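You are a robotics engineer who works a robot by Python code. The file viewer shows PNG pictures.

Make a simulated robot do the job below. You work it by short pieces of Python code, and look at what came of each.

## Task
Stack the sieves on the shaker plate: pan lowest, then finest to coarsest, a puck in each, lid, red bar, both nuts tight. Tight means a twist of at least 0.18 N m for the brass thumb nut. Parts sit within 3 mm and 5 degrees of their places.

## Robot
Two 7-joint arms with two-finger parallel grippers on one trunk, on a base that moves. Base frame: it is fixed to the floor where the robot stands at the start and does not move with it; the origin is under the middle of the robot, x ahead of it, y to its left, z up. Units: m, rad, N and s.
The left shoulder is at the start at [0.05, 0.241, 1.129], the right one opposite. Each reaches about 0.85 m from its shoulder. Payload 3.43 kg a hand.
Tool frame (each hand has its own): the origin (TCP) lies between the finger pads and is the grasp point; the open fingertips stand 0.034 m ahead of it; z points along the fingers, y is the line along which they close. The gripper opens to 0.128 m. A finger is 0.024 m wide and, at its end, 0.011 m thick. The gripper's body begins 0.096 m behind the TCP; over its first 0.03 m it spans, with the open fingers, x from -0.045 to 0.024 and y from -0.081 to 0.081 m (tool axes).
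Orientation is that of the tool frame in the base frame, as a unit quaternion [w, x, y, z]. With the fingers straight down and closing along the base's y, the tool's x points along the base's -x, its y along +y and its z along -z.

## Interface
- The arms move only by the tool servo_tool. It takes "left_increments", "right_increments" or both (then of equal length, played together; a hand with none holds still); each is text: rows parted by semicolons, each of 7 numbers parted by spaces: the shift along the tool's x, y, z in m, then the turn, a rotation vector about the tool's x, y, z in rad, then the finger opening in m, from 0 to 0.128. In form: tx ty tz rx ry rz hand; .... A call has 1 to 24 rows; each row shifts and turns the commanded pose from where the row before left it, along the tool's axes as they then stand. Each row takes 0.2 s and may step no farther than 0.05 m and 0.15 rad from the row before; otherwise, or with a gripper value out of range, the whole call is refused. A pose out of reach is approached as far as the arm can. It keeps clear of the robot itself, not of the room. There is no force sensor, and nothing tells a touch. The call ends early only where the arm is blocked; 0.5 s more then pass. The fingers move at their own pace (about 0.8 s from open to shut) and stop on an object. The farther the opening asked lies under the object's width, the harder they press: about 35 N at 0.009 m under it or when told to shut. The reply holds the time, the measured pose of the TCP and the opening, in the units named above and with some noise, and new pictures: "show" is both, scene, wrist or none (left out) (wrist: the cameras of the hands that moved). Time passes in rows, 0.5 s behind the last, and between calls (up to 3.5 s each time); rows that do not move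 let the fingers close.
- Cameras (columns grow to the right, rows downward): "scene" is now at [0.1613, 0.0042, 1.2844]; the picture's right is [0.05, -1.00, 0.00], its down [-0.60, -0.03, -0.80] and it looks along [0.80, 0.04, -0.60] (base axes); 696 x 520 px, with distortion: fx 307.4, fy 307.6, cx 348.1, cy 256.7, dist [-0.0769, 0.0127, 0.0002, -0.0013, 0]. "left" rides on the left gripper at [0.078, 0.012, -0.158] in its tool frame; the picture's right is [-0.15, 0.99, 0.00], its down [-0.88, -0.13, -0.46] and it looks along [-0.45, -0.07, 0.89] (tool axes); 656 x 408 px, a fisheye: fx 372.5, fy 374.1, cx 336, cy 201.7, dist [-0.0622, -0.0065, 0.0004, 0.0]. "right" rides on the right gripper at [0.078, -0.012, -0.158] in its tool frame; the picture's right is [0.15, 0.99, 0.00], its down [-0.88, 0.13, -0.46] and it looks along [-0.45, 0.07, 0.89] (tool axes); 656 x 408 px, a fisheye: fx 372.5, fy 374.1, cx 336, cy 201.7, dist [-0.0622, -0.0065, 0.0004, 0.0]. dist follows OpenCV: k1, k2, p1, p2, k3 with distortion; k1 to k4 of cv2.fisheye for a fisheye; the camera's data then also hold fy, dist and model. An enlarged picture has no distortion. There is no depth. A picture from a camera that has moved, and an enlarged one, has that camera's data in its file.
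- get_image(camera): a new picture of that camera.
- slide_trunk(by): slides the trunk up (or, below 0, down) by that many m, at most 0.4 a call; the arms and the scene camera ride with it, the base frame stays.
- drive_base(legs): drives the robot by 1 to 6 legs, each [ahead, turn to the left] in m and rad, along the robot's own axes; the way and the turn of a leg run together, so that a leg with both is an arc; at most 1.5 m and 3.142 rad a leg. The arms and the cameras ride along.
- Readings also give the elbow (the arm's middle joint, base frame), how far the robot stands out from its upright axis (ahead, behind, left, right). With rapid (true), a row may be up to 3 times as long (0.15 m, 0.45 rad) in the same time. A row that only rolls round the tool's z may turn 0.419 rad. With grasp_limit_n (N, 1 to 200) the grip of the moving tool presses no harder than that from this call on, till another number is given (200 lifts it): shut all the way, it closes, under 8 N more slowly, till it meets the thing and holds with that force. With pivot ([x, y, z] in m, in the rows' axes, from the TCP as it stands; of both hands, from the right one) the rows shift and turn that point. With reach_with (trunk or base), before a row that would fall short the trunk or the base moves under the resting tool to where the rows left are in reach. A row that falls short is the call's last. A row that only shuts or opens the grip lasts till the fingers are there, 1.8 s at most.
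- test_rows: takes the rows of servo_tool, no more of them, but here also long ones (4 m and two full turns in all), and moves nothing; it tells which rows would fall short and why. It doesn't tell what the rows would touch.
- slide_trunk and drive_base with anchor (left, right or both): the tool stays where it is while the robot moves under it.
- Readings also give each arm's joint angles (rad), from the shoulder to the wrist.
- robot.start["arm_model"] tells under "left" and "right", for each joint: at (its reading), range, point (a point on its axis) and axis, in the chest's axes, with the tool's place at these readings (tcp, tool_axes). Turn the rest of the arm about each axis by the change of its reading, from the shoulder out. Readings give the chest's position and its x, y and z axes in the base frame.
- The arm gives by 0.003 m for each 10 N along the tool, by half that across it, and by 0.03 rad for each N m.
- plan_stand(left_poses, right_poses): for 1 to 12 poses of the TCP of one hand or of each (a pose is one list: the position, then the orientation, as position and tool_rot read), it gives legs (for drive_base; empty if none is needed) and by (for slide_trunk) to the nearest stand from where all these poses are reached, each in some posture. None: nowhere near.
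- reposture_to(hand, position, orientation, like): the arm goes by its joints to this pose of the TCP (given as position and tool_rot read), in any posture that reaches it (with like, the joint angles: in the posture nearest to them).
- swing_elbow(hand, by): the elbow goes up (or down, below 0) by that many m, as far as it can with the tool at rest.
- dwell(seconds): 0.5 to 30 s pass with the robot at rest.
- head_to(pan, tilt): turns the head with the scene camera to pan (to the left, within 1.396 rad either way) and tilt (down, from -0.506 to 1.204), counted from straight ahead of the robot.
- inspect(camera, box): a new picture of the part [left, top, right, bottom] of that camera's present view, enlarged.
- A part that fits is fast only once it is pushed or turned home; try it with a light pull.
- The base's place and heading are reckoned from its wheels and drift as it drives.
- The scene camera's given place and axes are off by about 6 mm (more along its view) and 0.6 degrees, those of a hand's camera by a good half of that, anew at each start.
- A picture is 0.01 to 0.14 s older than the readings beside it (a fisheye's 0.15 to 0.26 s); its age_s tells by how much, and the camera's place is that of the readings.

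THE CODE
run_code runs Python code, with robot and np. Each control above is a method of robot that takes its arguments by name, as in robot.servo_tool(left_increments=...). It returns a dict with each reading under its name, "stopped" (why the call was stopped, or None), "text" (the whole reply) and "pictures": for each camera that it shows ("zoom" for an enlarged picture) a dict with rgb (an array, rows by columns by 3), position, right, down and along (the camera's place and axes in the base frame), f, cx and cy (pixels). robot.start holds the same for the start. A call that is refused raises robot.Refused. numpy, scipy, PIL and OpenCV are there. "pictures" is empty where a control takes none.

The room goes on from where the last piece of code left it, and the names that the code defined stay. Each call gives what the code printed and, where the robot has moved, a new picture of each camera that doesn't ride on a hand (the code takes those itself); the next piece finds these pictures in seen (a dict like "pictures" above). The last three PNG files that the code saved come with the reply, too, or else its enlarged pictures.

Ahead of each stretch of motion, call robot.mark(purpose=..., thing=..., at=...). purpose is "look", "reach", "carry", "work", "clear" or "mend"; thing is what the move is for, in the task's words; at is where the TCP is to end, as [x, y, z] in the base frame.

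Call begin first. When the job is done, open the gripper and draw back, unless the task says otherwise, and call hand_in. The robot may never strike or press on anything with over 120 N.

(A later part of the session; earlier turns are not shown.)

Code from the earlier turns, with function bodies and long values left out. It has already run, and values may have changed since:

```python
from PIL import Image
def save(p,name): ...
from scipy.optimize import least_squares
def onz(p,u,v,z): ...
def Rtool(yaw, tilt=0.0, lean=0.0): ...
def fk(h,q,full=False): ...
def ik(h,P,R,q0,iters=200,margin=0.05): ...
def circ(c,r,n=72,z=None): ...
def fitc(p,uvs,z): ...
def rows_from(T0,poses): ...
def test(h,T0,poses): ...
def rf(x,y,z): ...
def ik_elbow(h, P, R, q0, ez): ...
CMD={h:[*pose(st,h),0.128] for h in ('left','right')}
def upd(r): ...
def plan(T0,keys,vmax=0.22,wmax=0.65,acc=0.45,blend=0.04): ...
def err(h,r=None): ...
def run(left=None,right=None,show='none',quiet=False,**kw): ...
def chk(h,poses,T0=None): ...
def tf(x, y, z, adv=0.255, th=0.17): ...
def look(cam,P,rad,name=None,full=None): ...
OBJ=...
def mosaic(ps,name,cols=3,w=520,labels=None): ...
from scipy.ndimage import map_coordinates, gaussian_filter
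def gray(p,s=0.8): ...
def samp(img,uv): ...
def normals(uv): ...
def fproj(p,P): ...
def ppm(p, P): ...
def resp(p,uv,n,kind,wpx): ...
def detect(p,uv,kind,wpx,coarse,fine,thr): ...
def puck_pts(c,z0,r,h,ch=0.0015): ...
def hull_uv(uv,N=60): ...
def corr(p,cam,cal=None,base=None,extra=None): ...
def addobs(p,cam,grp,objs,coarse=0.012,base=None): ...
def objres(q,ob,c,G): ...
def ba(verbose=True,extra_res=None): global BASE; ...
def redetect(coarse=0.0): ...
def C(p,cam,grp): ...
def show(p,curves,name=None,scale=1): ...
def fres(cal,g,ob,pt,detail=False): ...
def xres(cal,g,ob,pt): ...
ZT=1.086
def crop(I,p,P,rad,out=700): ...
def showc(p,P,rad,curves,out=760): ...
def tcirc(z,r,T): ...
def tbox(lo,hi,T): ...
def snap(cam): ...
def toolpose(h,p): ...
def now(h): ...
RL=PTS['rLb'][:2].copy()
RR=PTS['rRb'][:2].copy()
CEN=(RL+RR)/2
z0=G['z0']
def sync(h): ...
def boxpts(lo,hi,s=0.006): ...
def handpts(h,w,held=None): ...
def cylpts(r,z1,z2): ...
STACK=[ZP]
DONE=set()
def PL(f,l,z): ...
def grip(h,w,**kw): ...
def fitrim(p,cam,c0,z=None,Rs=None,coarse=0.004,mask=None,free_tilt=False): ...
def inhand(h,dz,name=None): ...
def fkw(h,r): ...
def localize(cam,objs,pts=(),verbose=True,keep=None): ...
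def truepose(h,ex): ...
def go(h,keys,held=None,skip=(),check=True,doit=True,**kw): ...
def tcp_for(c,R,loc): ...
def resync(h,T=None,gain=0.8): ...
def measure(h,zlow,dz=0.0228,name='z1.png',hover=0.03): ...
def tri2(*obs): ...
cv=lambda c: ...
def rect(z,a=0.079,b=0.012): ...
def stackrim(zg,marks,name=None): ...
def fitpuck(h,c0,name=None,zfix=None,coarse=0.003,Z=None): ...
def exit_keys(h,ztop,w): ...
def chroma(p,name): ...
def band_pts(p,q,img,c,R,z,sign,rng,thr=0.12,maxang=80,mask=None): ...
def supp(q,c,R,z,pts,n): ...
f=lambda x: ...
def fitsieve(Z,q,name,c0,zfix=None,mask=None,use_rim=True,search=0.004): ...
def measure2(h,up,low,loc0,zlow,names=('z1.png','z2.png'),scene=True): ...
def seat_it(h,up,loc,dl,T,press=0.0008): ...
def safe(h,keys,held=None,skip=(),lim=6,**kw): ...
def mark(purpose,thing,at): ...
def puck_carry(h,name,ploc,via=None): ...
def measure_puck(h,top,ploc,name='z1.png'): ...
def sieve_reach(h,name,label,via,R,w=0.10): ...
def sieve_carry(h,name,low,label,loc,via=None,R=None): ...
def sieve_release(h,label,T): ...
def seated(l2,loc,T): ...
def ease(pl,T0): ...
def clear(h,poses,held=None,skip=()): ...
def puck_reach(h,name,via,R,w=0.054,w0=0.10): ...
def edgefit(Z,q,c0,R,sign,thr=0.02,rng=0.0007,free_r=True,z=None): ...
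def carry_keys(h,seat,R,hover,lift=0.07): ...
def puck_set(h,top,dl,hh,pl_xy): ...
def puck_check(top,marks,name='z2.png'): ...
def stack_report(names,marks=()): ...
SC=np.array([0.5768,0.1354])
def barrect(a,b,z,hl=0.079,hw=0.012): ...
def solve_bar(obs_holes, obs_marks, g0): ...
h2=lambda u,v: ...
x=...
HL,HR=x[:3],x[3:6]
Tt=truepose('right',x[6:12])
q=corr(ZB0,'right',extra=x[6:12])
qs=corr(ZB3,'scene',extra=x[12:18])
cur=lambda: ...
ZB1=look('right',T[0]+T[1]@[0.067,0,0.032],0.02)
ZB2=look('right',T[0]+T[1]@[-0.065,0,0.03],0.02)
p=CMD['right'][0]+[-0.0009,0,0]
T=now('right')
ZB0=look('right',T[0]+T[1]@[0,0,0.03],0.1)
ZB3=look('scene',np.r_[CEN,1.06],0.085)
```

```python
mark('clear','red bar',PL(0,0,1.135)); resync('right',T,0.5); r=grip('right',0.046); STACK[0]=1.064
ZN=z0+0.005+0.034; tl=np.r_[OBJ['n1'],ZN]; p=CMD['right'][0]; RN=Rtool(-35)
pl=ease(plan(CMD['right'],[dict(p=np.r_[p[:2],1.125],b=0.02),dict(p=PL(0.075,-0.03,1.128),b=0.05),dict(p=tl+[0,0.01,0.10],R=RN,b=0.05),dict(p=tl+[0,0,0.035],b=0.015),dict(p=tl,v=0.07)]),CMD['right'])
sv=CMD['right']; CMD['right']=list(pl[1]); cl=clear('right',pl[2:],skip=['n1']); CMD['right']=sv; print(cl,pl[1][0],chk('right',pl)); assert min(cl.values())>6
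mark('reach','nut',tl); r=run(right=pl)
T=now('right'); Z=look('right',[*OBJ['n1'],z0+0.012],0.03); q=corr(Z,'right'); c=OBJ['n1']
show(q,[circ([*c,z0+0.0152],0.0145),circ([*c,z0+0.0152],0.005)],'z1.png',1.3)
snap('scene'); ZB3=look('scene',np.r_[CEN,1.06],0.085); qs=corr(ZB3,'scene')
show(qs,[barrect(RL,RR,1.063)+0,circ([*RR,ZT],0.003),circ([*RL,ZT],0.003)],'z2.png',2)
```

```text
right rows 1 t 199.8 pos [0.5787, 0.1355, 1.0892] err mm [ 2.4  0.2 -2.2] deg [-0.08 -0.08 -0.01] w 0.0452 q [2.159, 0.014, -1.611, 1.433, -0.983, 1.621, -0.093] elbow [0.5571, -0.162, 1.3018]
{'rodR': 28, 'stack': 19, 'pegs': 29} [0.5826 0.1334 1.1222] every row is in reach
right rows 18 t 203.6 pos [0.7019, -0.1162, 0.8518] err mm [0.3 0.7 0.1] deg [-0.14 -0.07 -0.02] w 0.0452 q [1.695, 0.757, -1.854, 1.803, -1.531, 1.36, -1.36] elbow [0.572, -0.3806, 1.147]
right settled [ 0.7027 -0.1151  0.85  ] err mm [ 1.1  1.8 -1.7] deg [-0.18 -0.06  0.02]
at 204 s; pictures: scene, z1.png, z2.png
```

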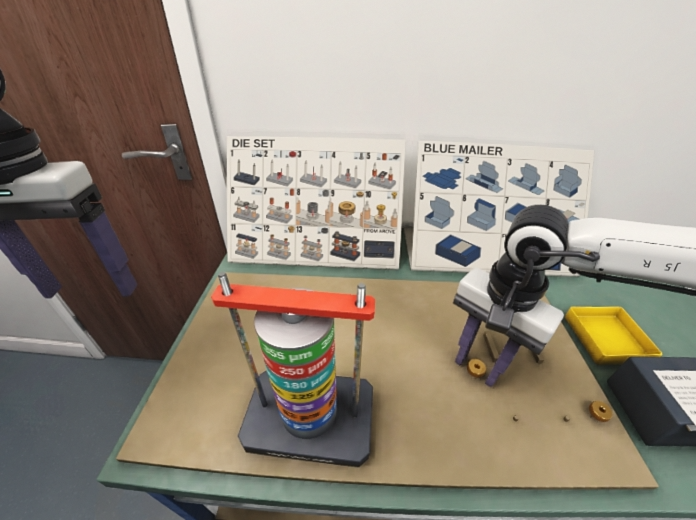

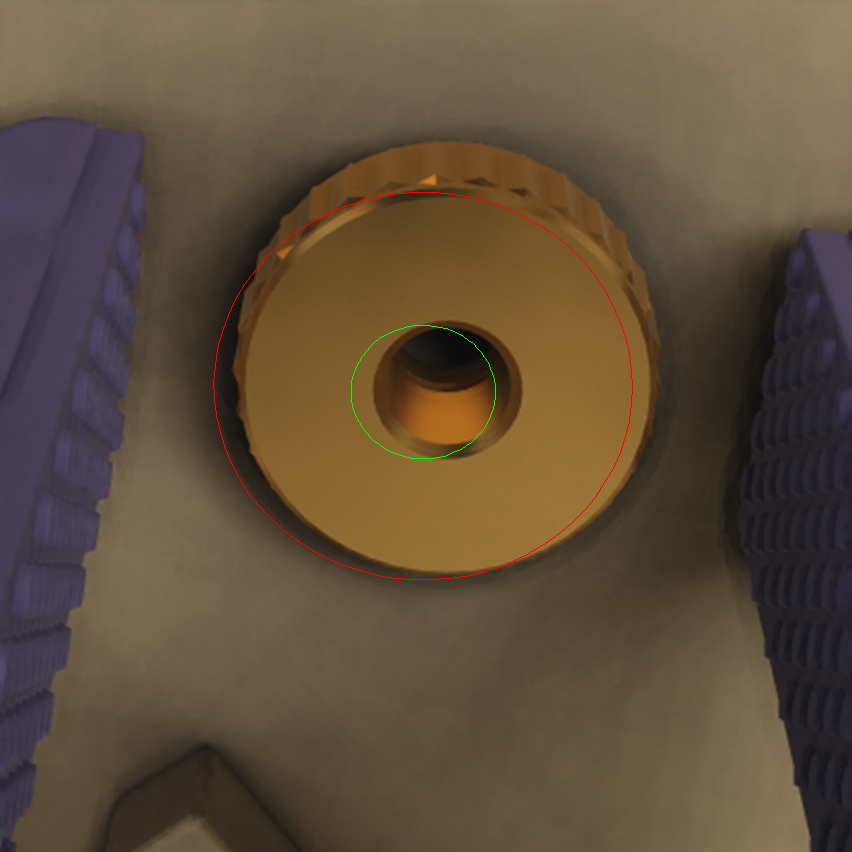

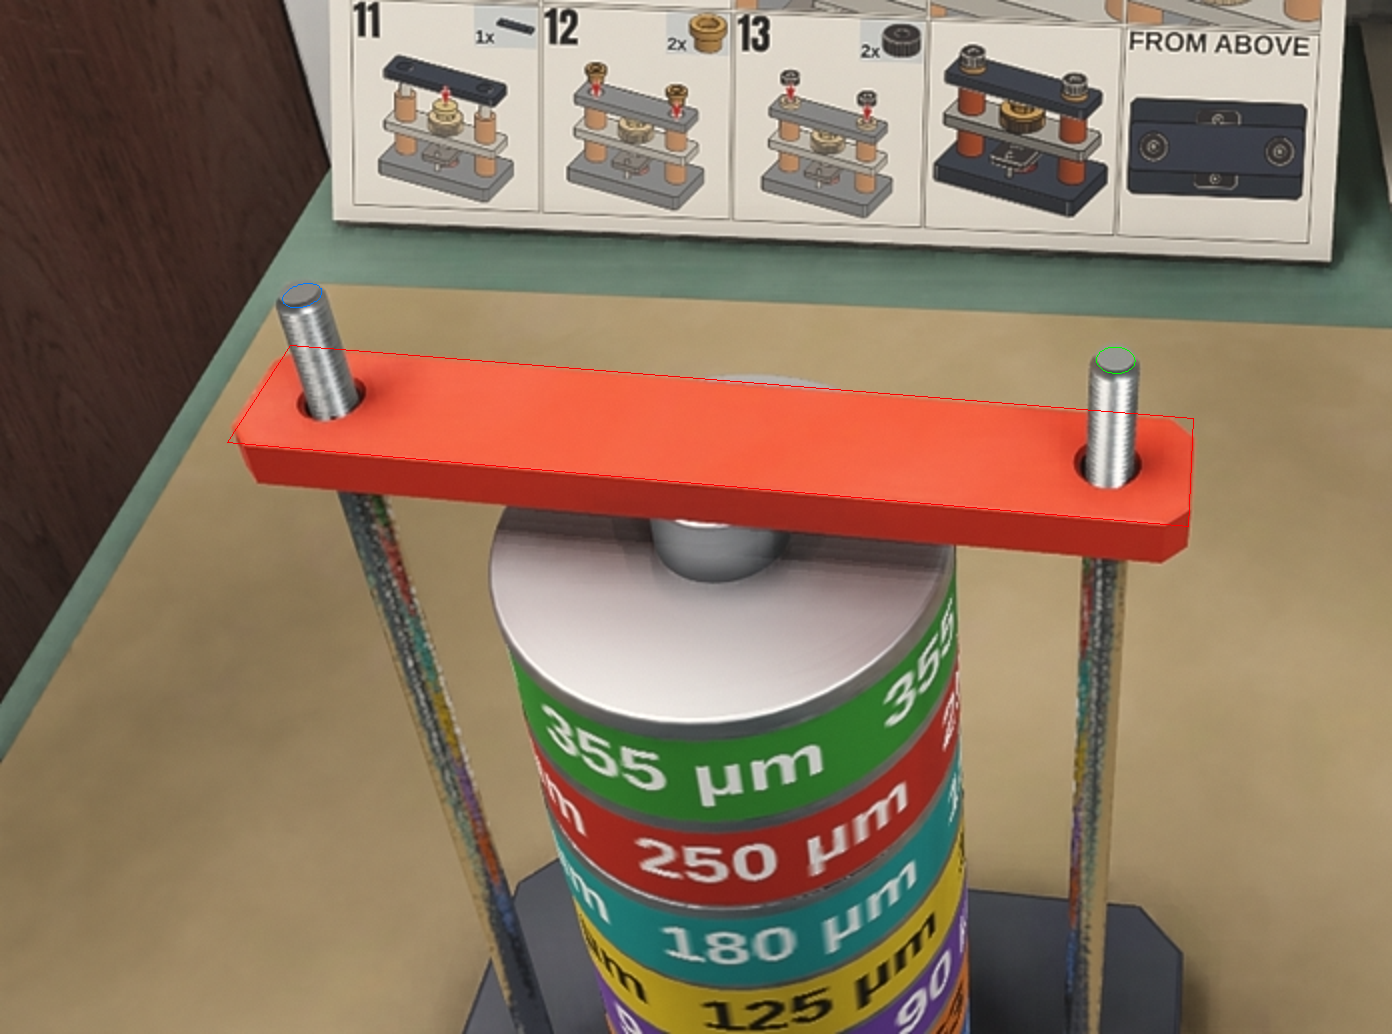

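```python
def nutfit(cam,c0,name=None,zfix=None,rad=0.024,ex=None):
    """top face of the nut: hole's chamfer ring and the face's outer edge"""
    Z=look(cam,c0,rad); q=corr(Z,cam,extra=ex); a=Z['rgb'].astype(np.float32); a=np.stack([gaussian_filter(a[...,i],1.0) for i in range(3)],-1); g=np.log(a+15)
    c=np.array(c0,float); k=ppm(q,c)
    def grad(uv,n): return np.sqrt(sum((samp(g[...,i],uv+1.5*n)-samp(g[...,i],uv-1.5*n))**2 for i in range(3)))
    sh=np.stack(np.meshgrid(*[np.arange(-0.0025*k,0.0025*k,1.0)]*2),-1).reshape(-1,1,2)
    uv=np.vstack([fproj(q,circ(c,R,48)[:-1]) for R in (RH,RF)]); n=np.vstack([normals(u) for u in (uv[:48],uv[48:])])
    sc=np.clip(np.nan_to_num(grad(uv[None]+sh,n[None])),0,0.25).mean(1); u0=fproj(q,c)[0]+sh[sc.argmax(),0]; c=onz(q,*u0,c[2])
    for it in range(2):
        E=[]
        for R in (RH,RF):
            uv=fproj(q,circ(c,R,100)[:-1]); n=normals(uv); s=np.arange(-0.0004*k,0.0004*k,0.25); rr=np.nan_to_num(grad(uv[:,None]+s[None,:,None]*n[:,None],n[:,None])); j=rr.argmax(1); ok=(rr.max(1)>0.06)&(j>0)&(j<len(s)-1)
            E.append((R,(uv+s[j][:,None]*n)[ok],n[ok]))
        so=least_squares(lambda x:np.concatenate([supp(q,x,R,x[2] if zfix is None else zfix,p_,n_)/k*1000 for R,p_,n_ in E]+[[(x[2]-c0[2])*100]]),c,loss='cauchy',f_scale=0.08,x_scale=0.001); c=so.x.copy()
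        if zfix is not None: c[2]=zfix
    I=show(q,[circ(c,RH),circ(c,RF)],name)
    return c,(len(E[0][1]),len(E[1][1]),round(float(np.median(np.abs(so.fun))),2)),I
RH,RF=0.0051,0.0140
c,i,I=nutfit('right',np.r_[OBJ['n1']+[0.001,0.0015],z0+0.0145],'z1.png'); print(c,i,'in tool',(T[1].T@(c-T[0])*1000).round(1))
for nm,rod in (('R',RR),('L',RL)):
    for z in (1.135,1.10):
        print(nm,z,test('right',CMD['right'][:2],[([0.66,-0.03,1.05],Rtool(0),0.03)]+[([*rod,z],Rtool(a),0.03) for a in (40,55,65,72,30,-30,-90,-150,-200,-230,-245,-255)]))
```

```text
[ 0.702  -0.1152  0.8285] (82, 90, 0.03) in tool [ 0.6 -0.4 21.5]
R 1.135 every row is in reach
R 1.1 every row is in reach
L 1.135 every row is in reach
L 1.1 every row is in reach
at 204 s; pictures: scene, z1.png
```

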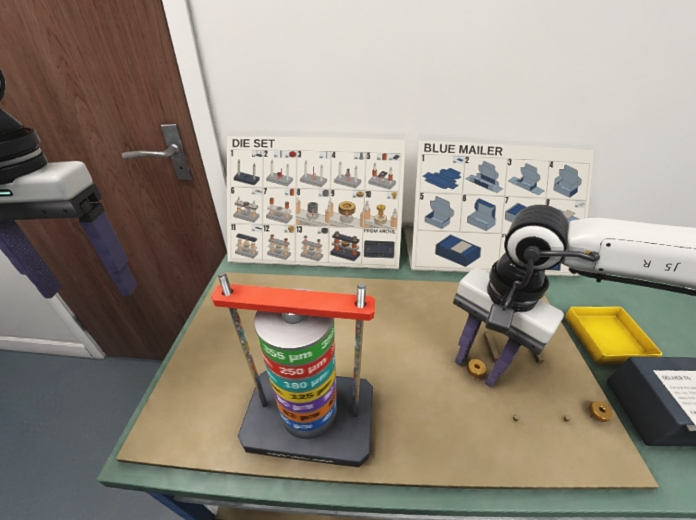

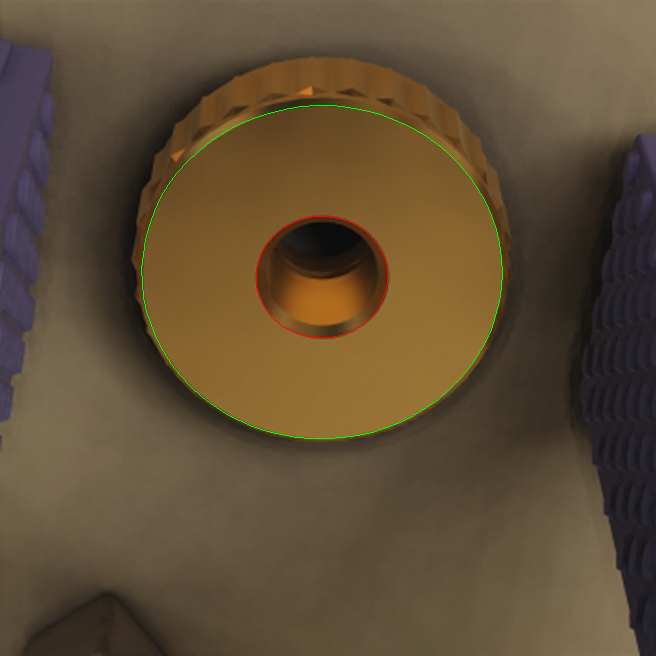

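```python
resync('right',T,0.6); mark('reach','nut',CMD['right'][0]); WG=0.023; r=grip('right',WG); assert 0.027<r['right_width']<0.032; DONE.add('n1')
heldn=cylpts(0.015,0.0225,0.038); Y0=68; p=CMD['right'][0]
hov=np.r_[RR,ZT+0.015+0.038]
pl=safe('right',[dict(p=p+[0,0,0.06],b=0.04),dict(p=np.r_[RR+[0.055,-0.07],hov[2]+0.008],R=Rtool(45),b=0.06),dict(p=hov+[0,0,0.014],R=Rtool(Y0),b=0.012),dict(p=hov,v=0.06)],heldn)
mark('carry','nut',np.r_[RR,ZT+0.038]); r=run(right=pl)
T=now('right'); snap('scene')
c,i,I1=nutfit('right',T[0]+T[1]@[0,0,0.0225]); nloc=T[1].T@(c-T[0]); print(c,i,'in tool',(nloc*1000).round(1))
ZN1=look('right',np.r_[RR,1.085],0.05); ZN2=look('scene',np.r_[RR,1.095],0.04)
cur=[barrect(RL,RR,1.0628),circ([*RR,ZT],0.003),circ(c,RF),circ(c-[0,0,0.010],0.015),circ([*RR,1.0628],0.0055)]
show(corr(ZN1,'right'),cur,'z1.png',1.3); show(corr(ZN2,'scene'),cur,'z2.png',1.5)
```

```text
right rows 1 t 204.4 pos [0.7019, -0.1162, 0.8517] err mm [-0.1 -0.   0.5] deg [-0.14 -0.07 -0.02] w 0.0286 q [1.695, 0.759, -1.854, 1.803, -1.531, 1.36, -1.36] elbow [0.5682, -0.377, 1.1496]
right 21 rows {'rodR': 19, 'pegs': 28} every row is in reach
right rows 21 t 208.7 pos [0.5824, 0.07, 1.1372] err mm [ 0.6  0.6 -1.8] deg [-0.13 -0.22  0.08] w 0.0286 q [2.103, 0.194, -1.403, 1.534, -1.042, 1.834, -2.728] elbow [0.5712, -0.2182, 1.2847]
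right settled [0.5802 0.0701 1.1391] err mm [-1.5  0.7  0.1] deg [-0.12 -0.22 -0.14]
[0.5802 0.0694 1.1183] (100, 100, 0.03) in tool [ 0.7 -0.2 20.8]
at 209 s; pictures: scene, z1.png, z2.png
```

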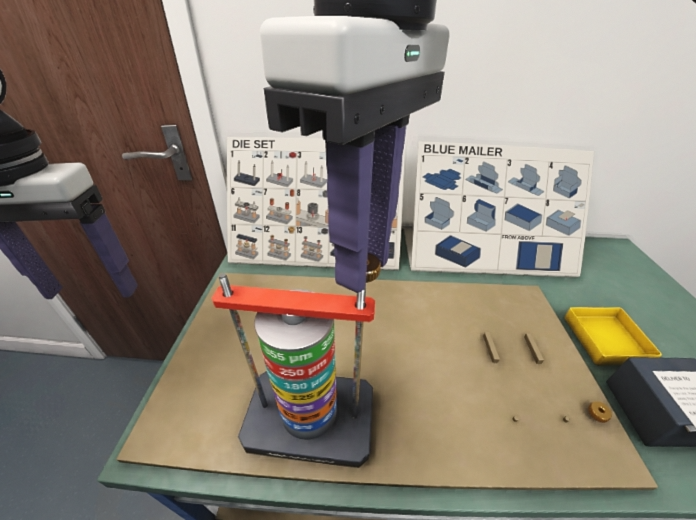

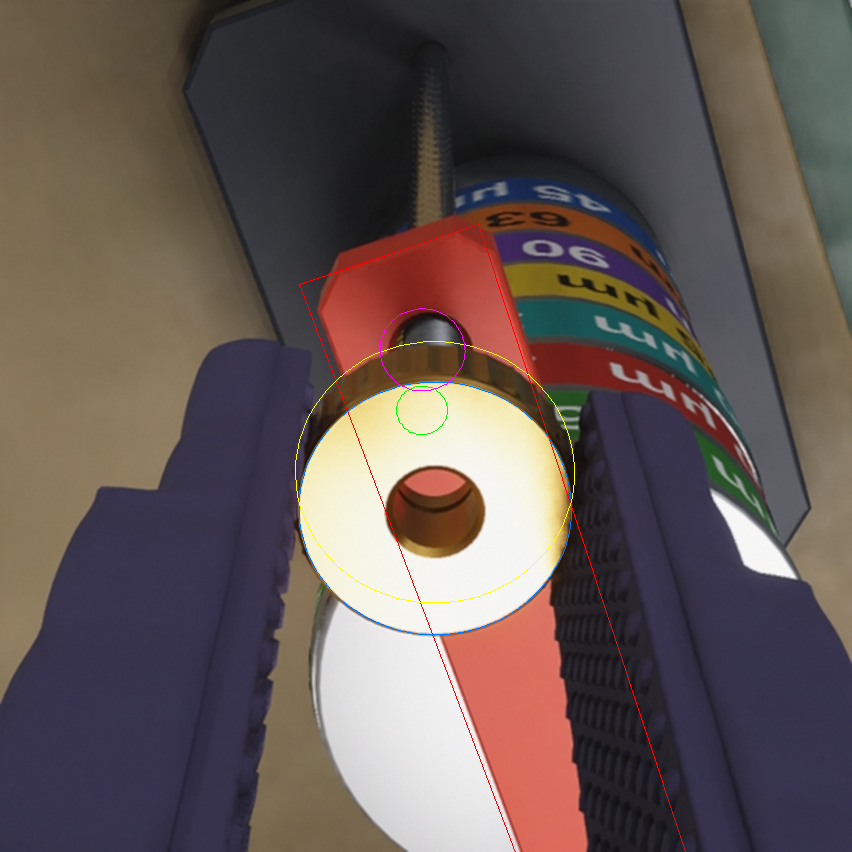

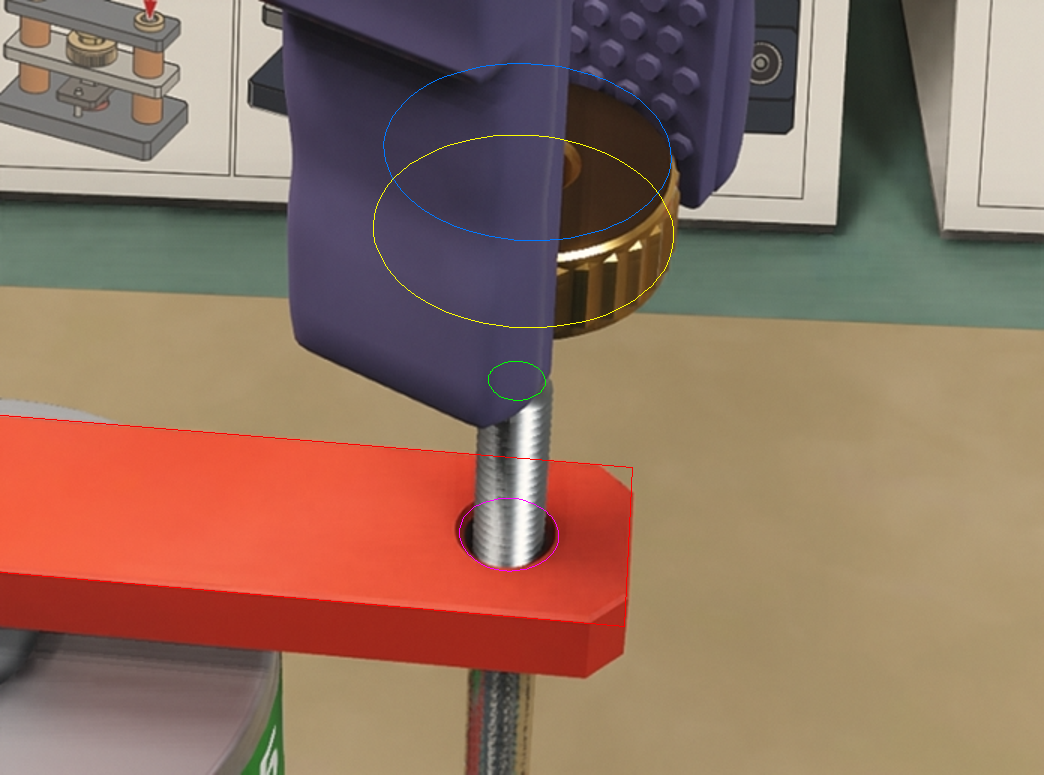

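```python
p=CMD['right'][0]+[0.0004,0.0007,0]
r=go('right',[dict(p=p+[0,0,-0.010],v=0.04,b=0.002),dict(p=p+[0,0,-0.0175],v=0.015)],check=False)
def nutview(rod,scale=1.5):
    T=now('right'); snap('scene')
    c,i,I1=nutfit('right',T[0]+T[1]@nloc); l=T[1].T@(c-T[0]); print('nut top',c,i,'in tool',(l*1000).round(1))
    Z1=look('right',np.r_[rod,1.085],0.04); Z2=look('scene',np.r_[rod,1.08],0.04)
    cur=[circ([*rod,ZT],0.003),circ([*rod,1.0628],0.0055)]
    show(corr(Z1,'right'),cur,'z1.png',1.2); show(corr(Z2,'scene'),cur,'z2.png',scale); return T,l
T,l=nutview(RR)
```

```text
right rows 6 t 210.0 pos [0.582, 0.0696, 1.1204] err mm [-0.2 -0.5 -1.1] deg [-0.13 -0.22  0.08] w 0.0286 q [2.075, 0.204, -1.415, 1.576, -1.065, 1.805, -2.712] elbow [0.5763, -0.2202, 1.2791]
right settled [0.5816 0.0709 1.1215] err mm [-0.5  0.8  0. ] deg [-0.09 -0.17 -0.07]
nut top [0.5816 0.0702 1.1007] (100, 100, 0.03) in tool [ 0.7 -0.2 20.8]
at 210 s; pictures: scene, z1.png, z2.png
```

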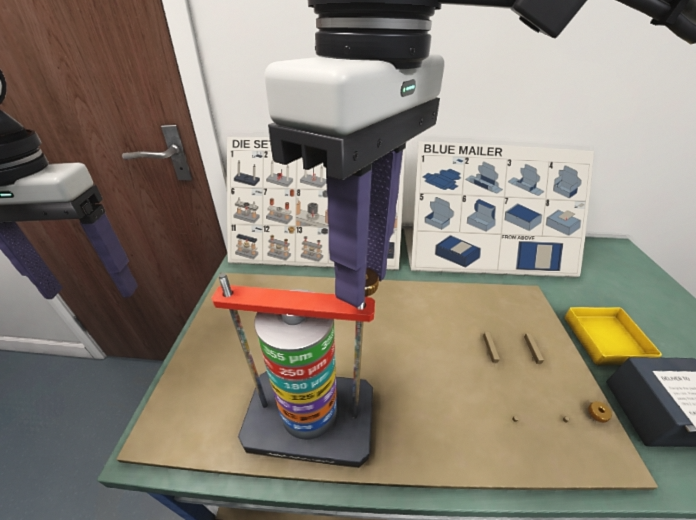

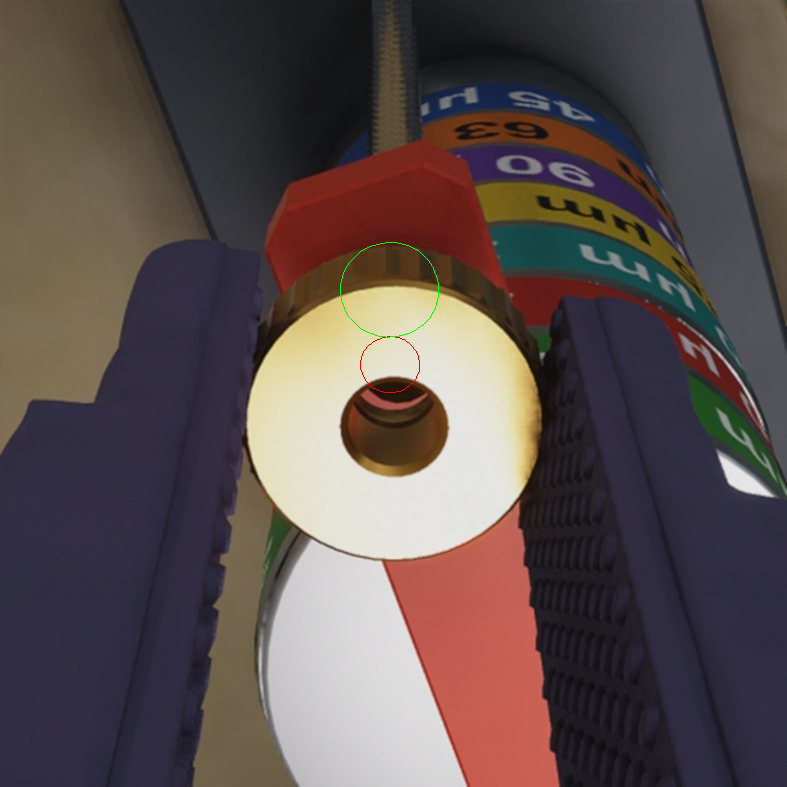

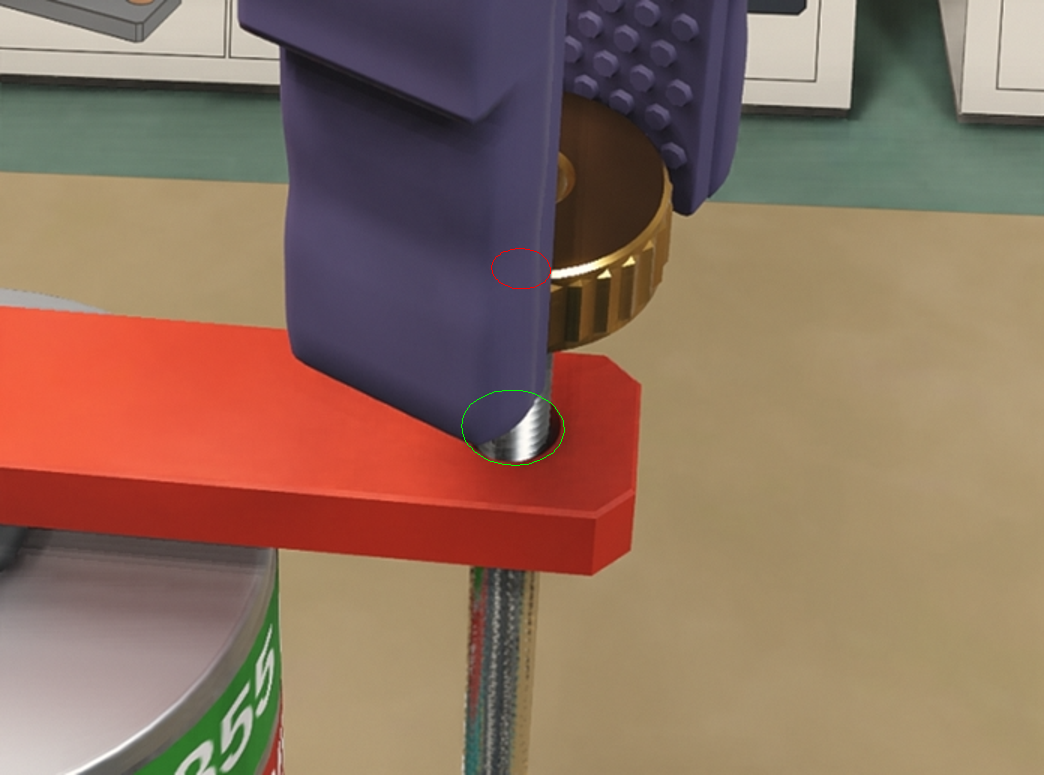

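```python
r=go('right',[dict(p=CMD['right'][0]+[0,0,-0.005],v=0.015)],check=False)
T,l=nutview(RR)
```

```text
right rows 3 t 210.7 pos [0.5817, 0.0688, 1.1161] err mm [-0.5 -1.3 -0.4] deg [-0.09 -0.06  0.08] w 0.0286 q [2.066, 0.209, -1.417, 1.588, -1.07, 1.796, -2.709] elbow [0.5776, -0.2229, 1.2778]
right settled [0.5819 0.071  1.1163] err mm [-0.3  0.9 -0.2] deg [-0.08 -0.17 -0.04]
nut top [0.5818 0.0703 1.0956] (100, 100, 0.02) in tool [ 0.7 -0.2 20.8]
at 211 s; pictures: scene, z1.png, z2.png
```

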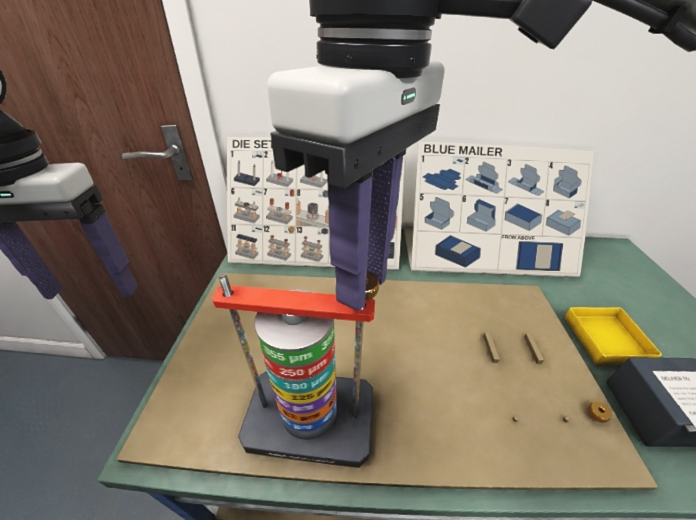

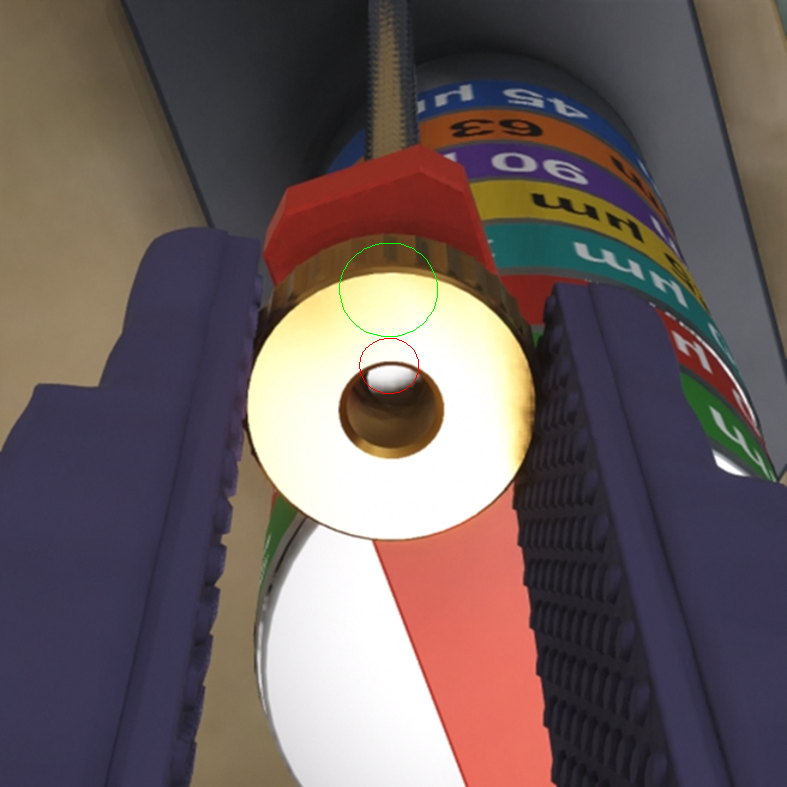

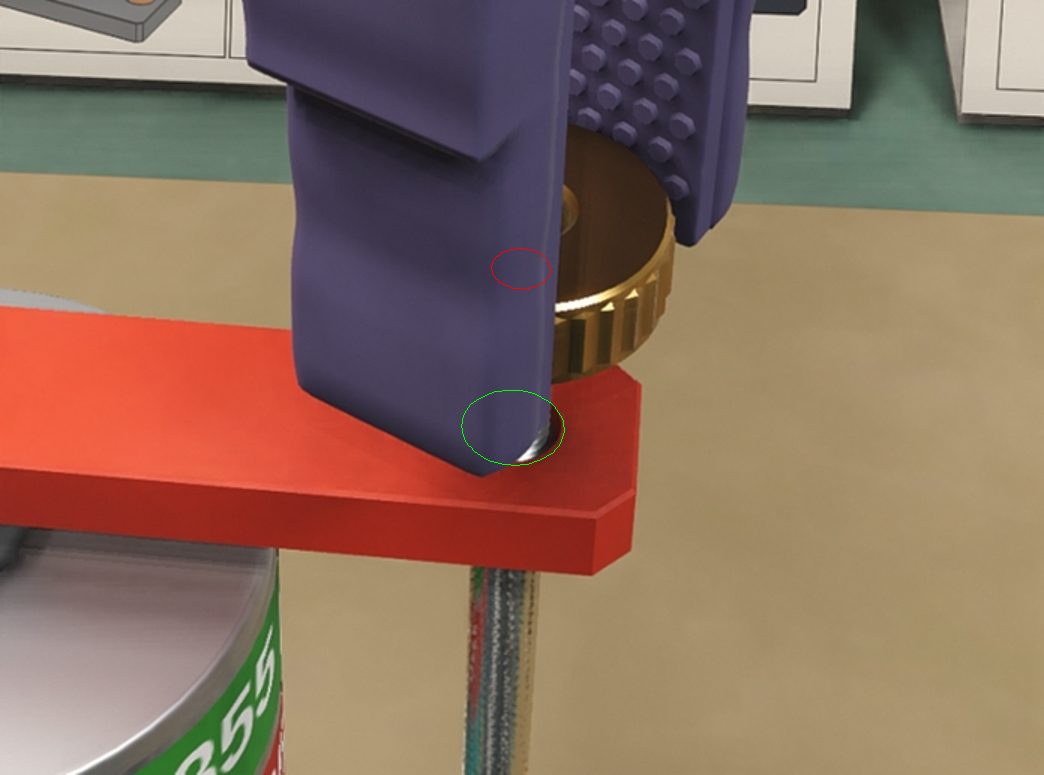

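```python
r=go('right',[dict(p=CMD['right'][0]+[0,0,-0.006],v=0.015)],check=False)
T,l=nutview(RR)
```

```text
right rows 4 t 212.0 pos [0.5819, 0.0691, 1.1109] err mm [-0.3 -1.   0.4] deg [-0.13 -0.22 -0.02] w 0.0286 q [2.058, 0.213, -1.422, 1.606, -1.079, 1.784, -2.698] elbow [0.5811, -0.2242, 1.2745]
right settled [0.5801 0.07   1.11  ] err mm [-2.1 -0.1 -0.5] deg [-0.02 -0.28 -0.06]
nut top [0.5801 0.0692 1.0893] (100, 100, 0.01) in tool [ 0.8 -0.2 20.7]
at 212 s; pictures: scene, z1.png, z2.png
```

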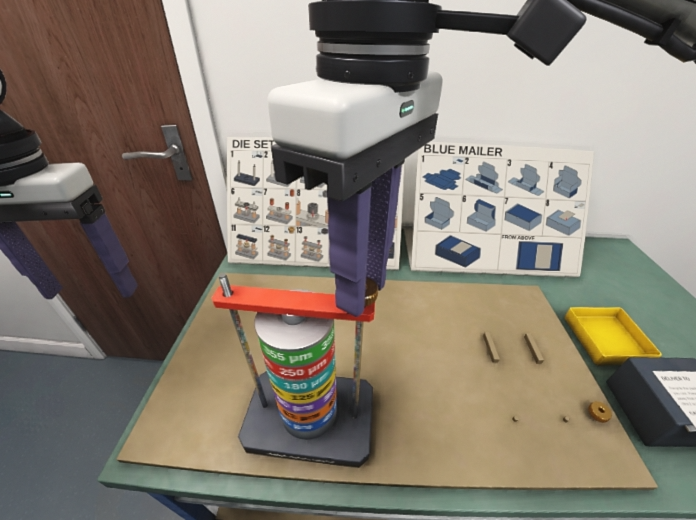

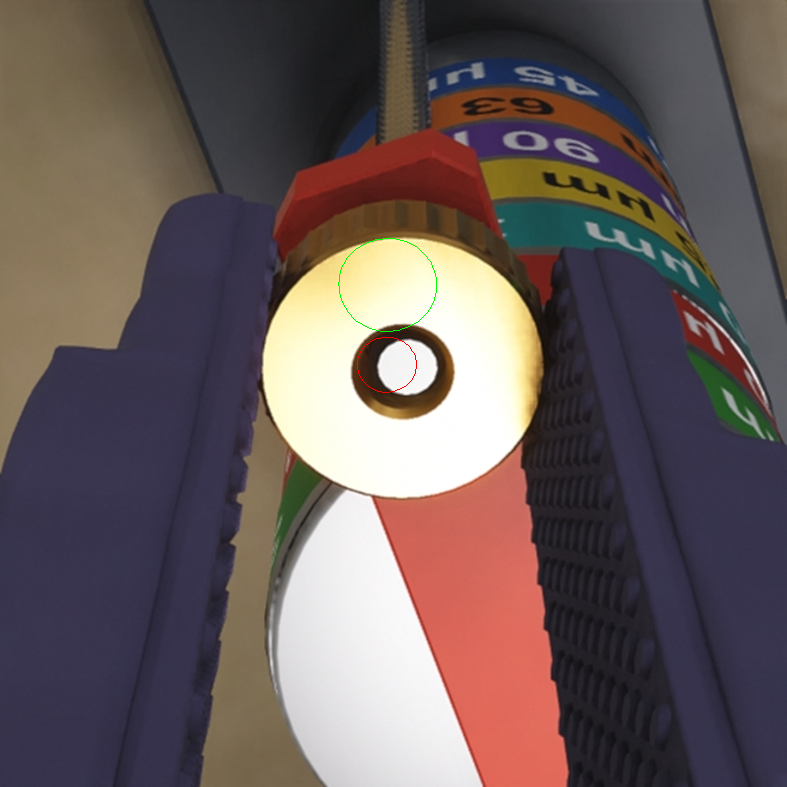

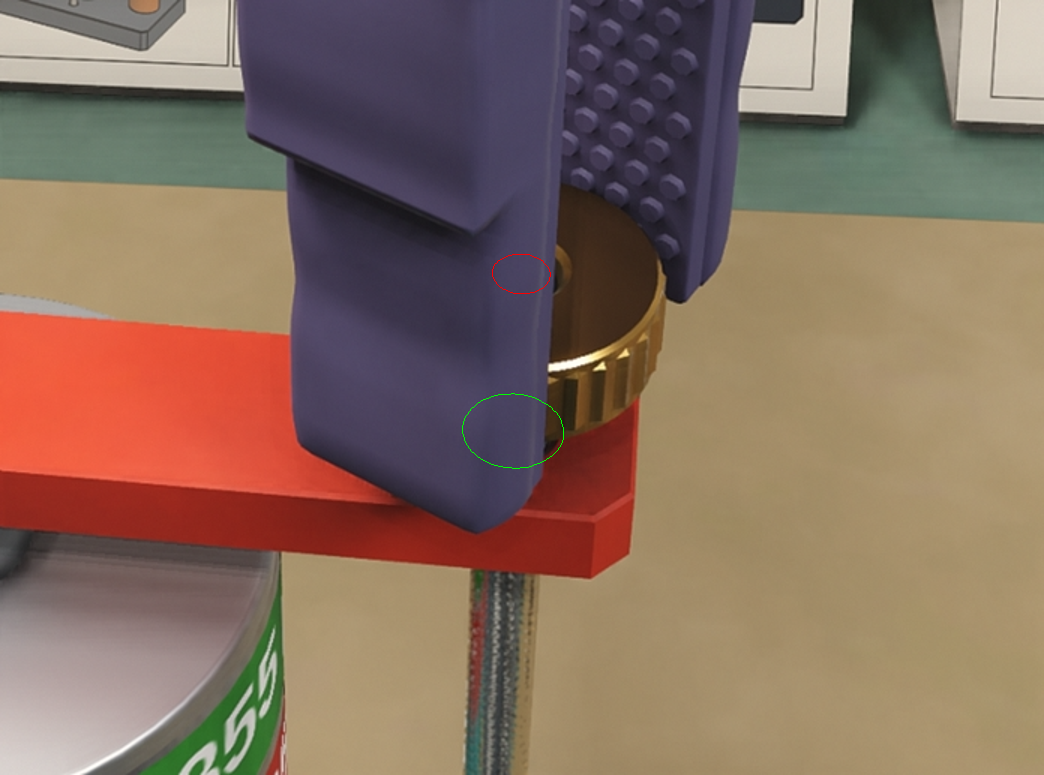

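```python
r=go('right',[dict(p=CMD['right'][0]+[0,0,-0.005],v=0.015)],check=False)
T,l=nutview(RR)
```

```text
right rows 3 t 212.7 pos [0.5816, 0.0698, 1.106] err mm [-0.6 -0.3  0.5] deg [-0.03 -0.16  0.08] w 0.0286 q [2.049, 0.215, -1.426, 1.616, -1.086, 1.777, -2.697] elbow [0.5798, -0.2241, 1.2705]
right settled [0.5812 0.0704 1.1064] err mm [-1.   0.3  0.9] deg [-0.07 -0.18 -0.02]
nut top [0.5811 0.0696 1.0856] (100, 100, 0.02) in tool [ 0.7 -0.2 20.8]
at 213 s; pictures: scene, z1.png, z2.png
```

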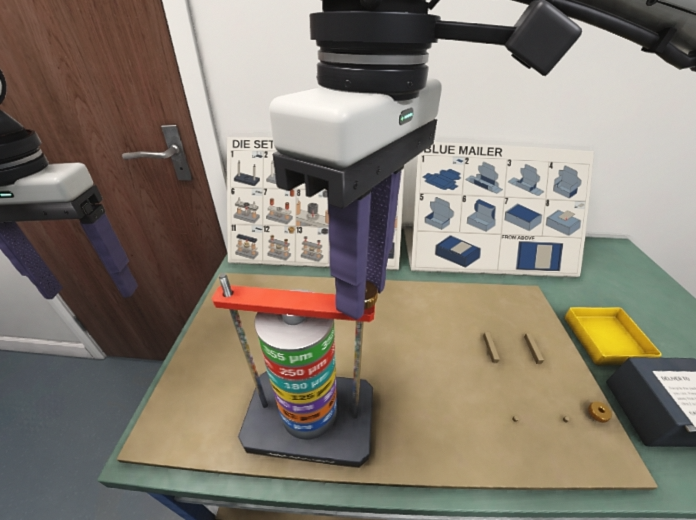

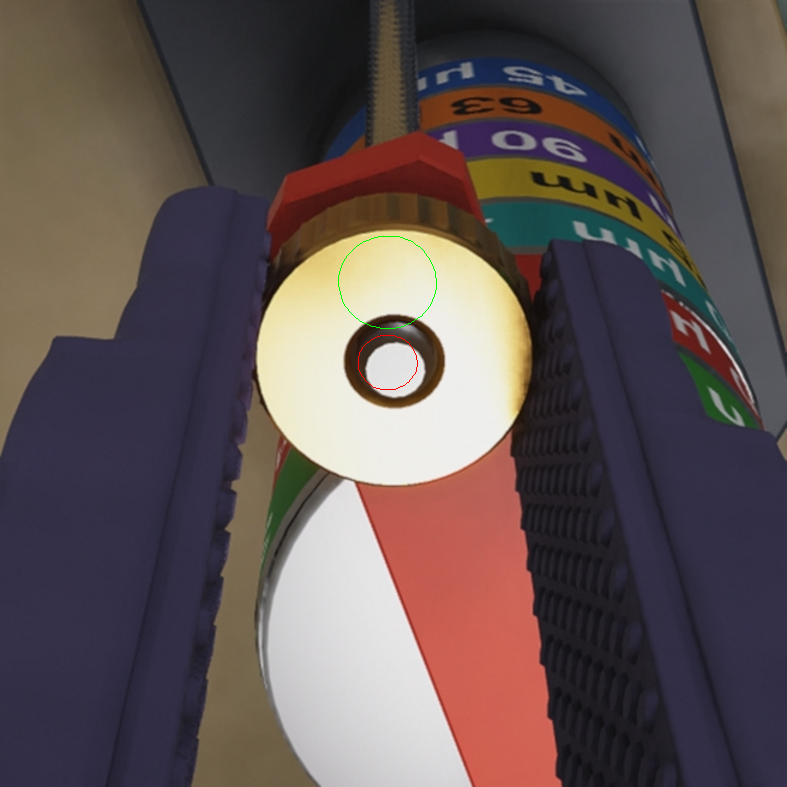

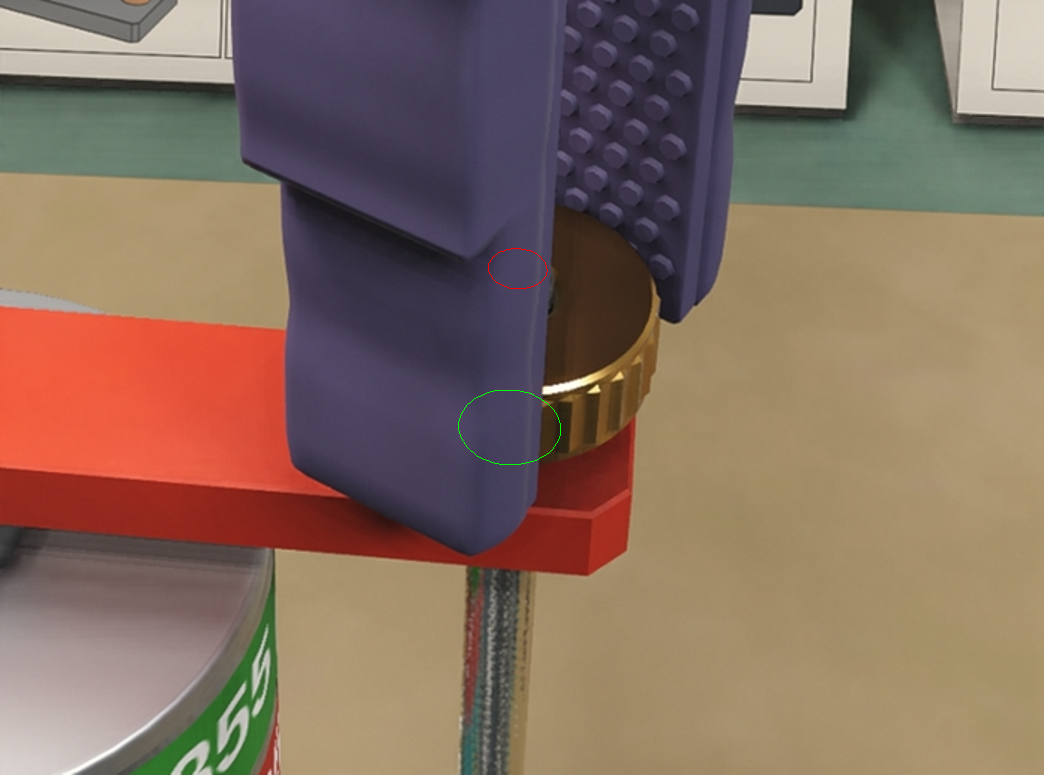

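```python
r=go('right',[dict(p=CMD['right'][0]+[0,0,-0.0025],v=0.008)],check=False)
T,l=nutview(RR)
```

```text
right rows 2 t 213.3 pos [0.5817, 0.0698, 1.106] err mm [-0.5 -0.3  3. ] deg [-0.09 -0.06  0.08] w 0.0286 q [2.047, 0.215, -1.426, 1.613, -1.086, 1.778, -2.698] elbow [0.5798, -0.2241, 1.2705]
right settled [0.5812 0.0704 1.1064] err mm [-0.9  0.3  3.4] deg [-0.09 -0.14 -0.01]
nut top [0.5812 0.0696 1.0856] (100, 100, 0.02) in tool [ 0.8 -0.2 20.8]
at 213 s; pictures: scene, z1.png, z2.png
```

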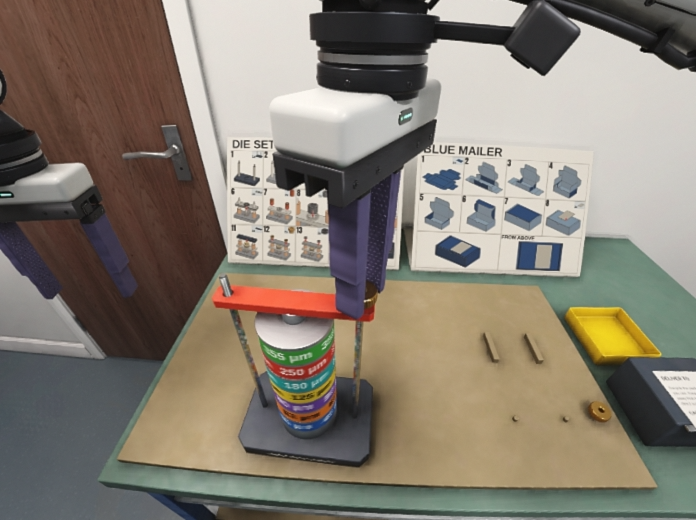

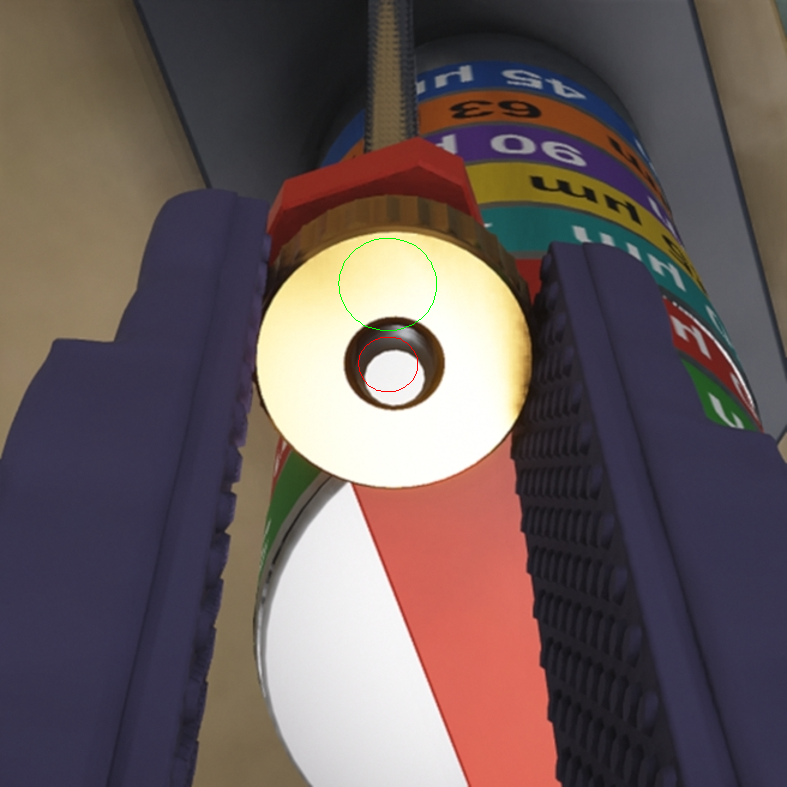

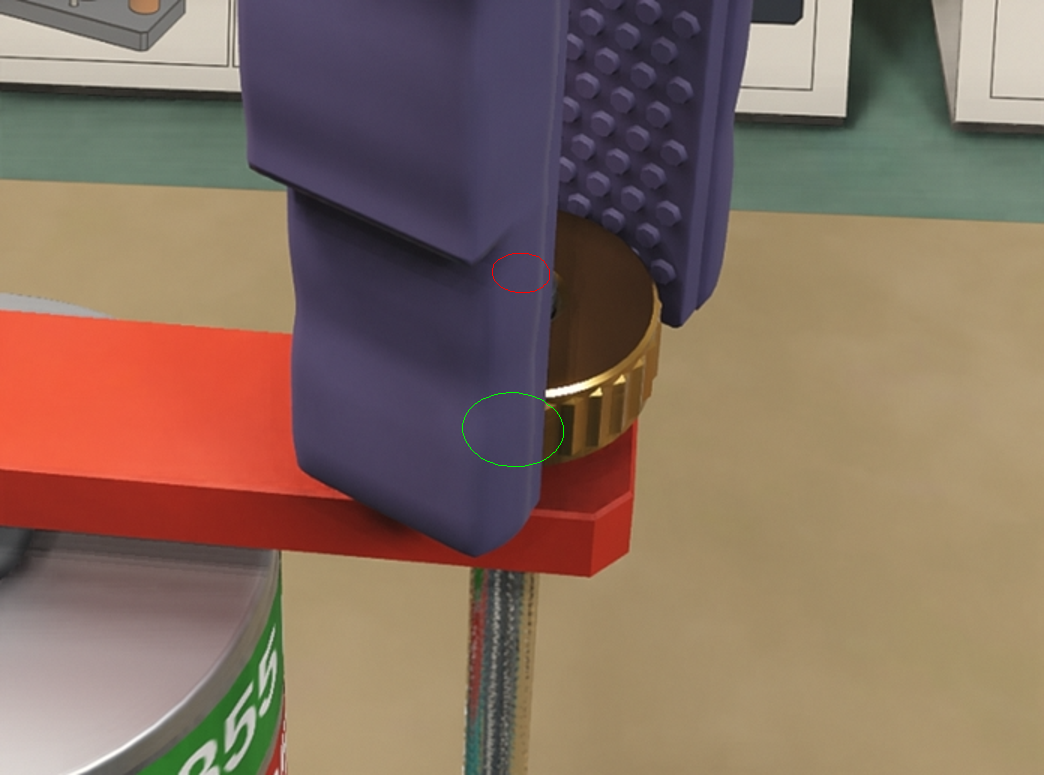

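```python
YAW={'right':Y0}
def turn_rows(y1,y2,w,step=0.40):
    a=np.radians(y2-y1); n=max(1,int(np.ceil(abs(a)/step))+ (1 if abs(a)>0.8 else 0))
    wt=np.ones(n); 
    if n>2: wt[0]=wt[-1]=0.5
    f=np.cumsum(wt)/wt.sum(); p=CMD['right'][0].copy()
    return [(p,Rtool(y1+(y2-y1)*s),w) for s in f]
def turn(y2,w=None,step=0.40,pre=(),**kw):
    rows=list(pre)+turn_rows(YAW['right'],y2,CMD['right'][2] if w is None else w,step); r=run(right=rows,**kw); YAW['right']=y2; return r
mark('work','nut',CMD['right'][0])
r=turn(-112,step=0.35)
T,l=nutview(RR)
```

```text
right rows 10 t 215.7 pos [0.5814, 0.0693, 1.105] err mm [-0.8 -0.8  2. ] deg [0.09 0.06 0.24] w 0.0286 q [2.506, 0.154, -1.981, 1.613, -0.639, 1.414, 0.131] elbow [0.5005, -0.2166, 1.3711]
right settled [0.5819 0.0675 1.1047] err mm [-0.3 -2.6  1.7] deg [0.06 0.19 0.19]
nut top [0.582  0.0686 1.0852] (97, 94, 0.06) in tool [ 1.1 -0.3 19.5]
at 216 s; pictures: scene, z1.png, z2.png
```

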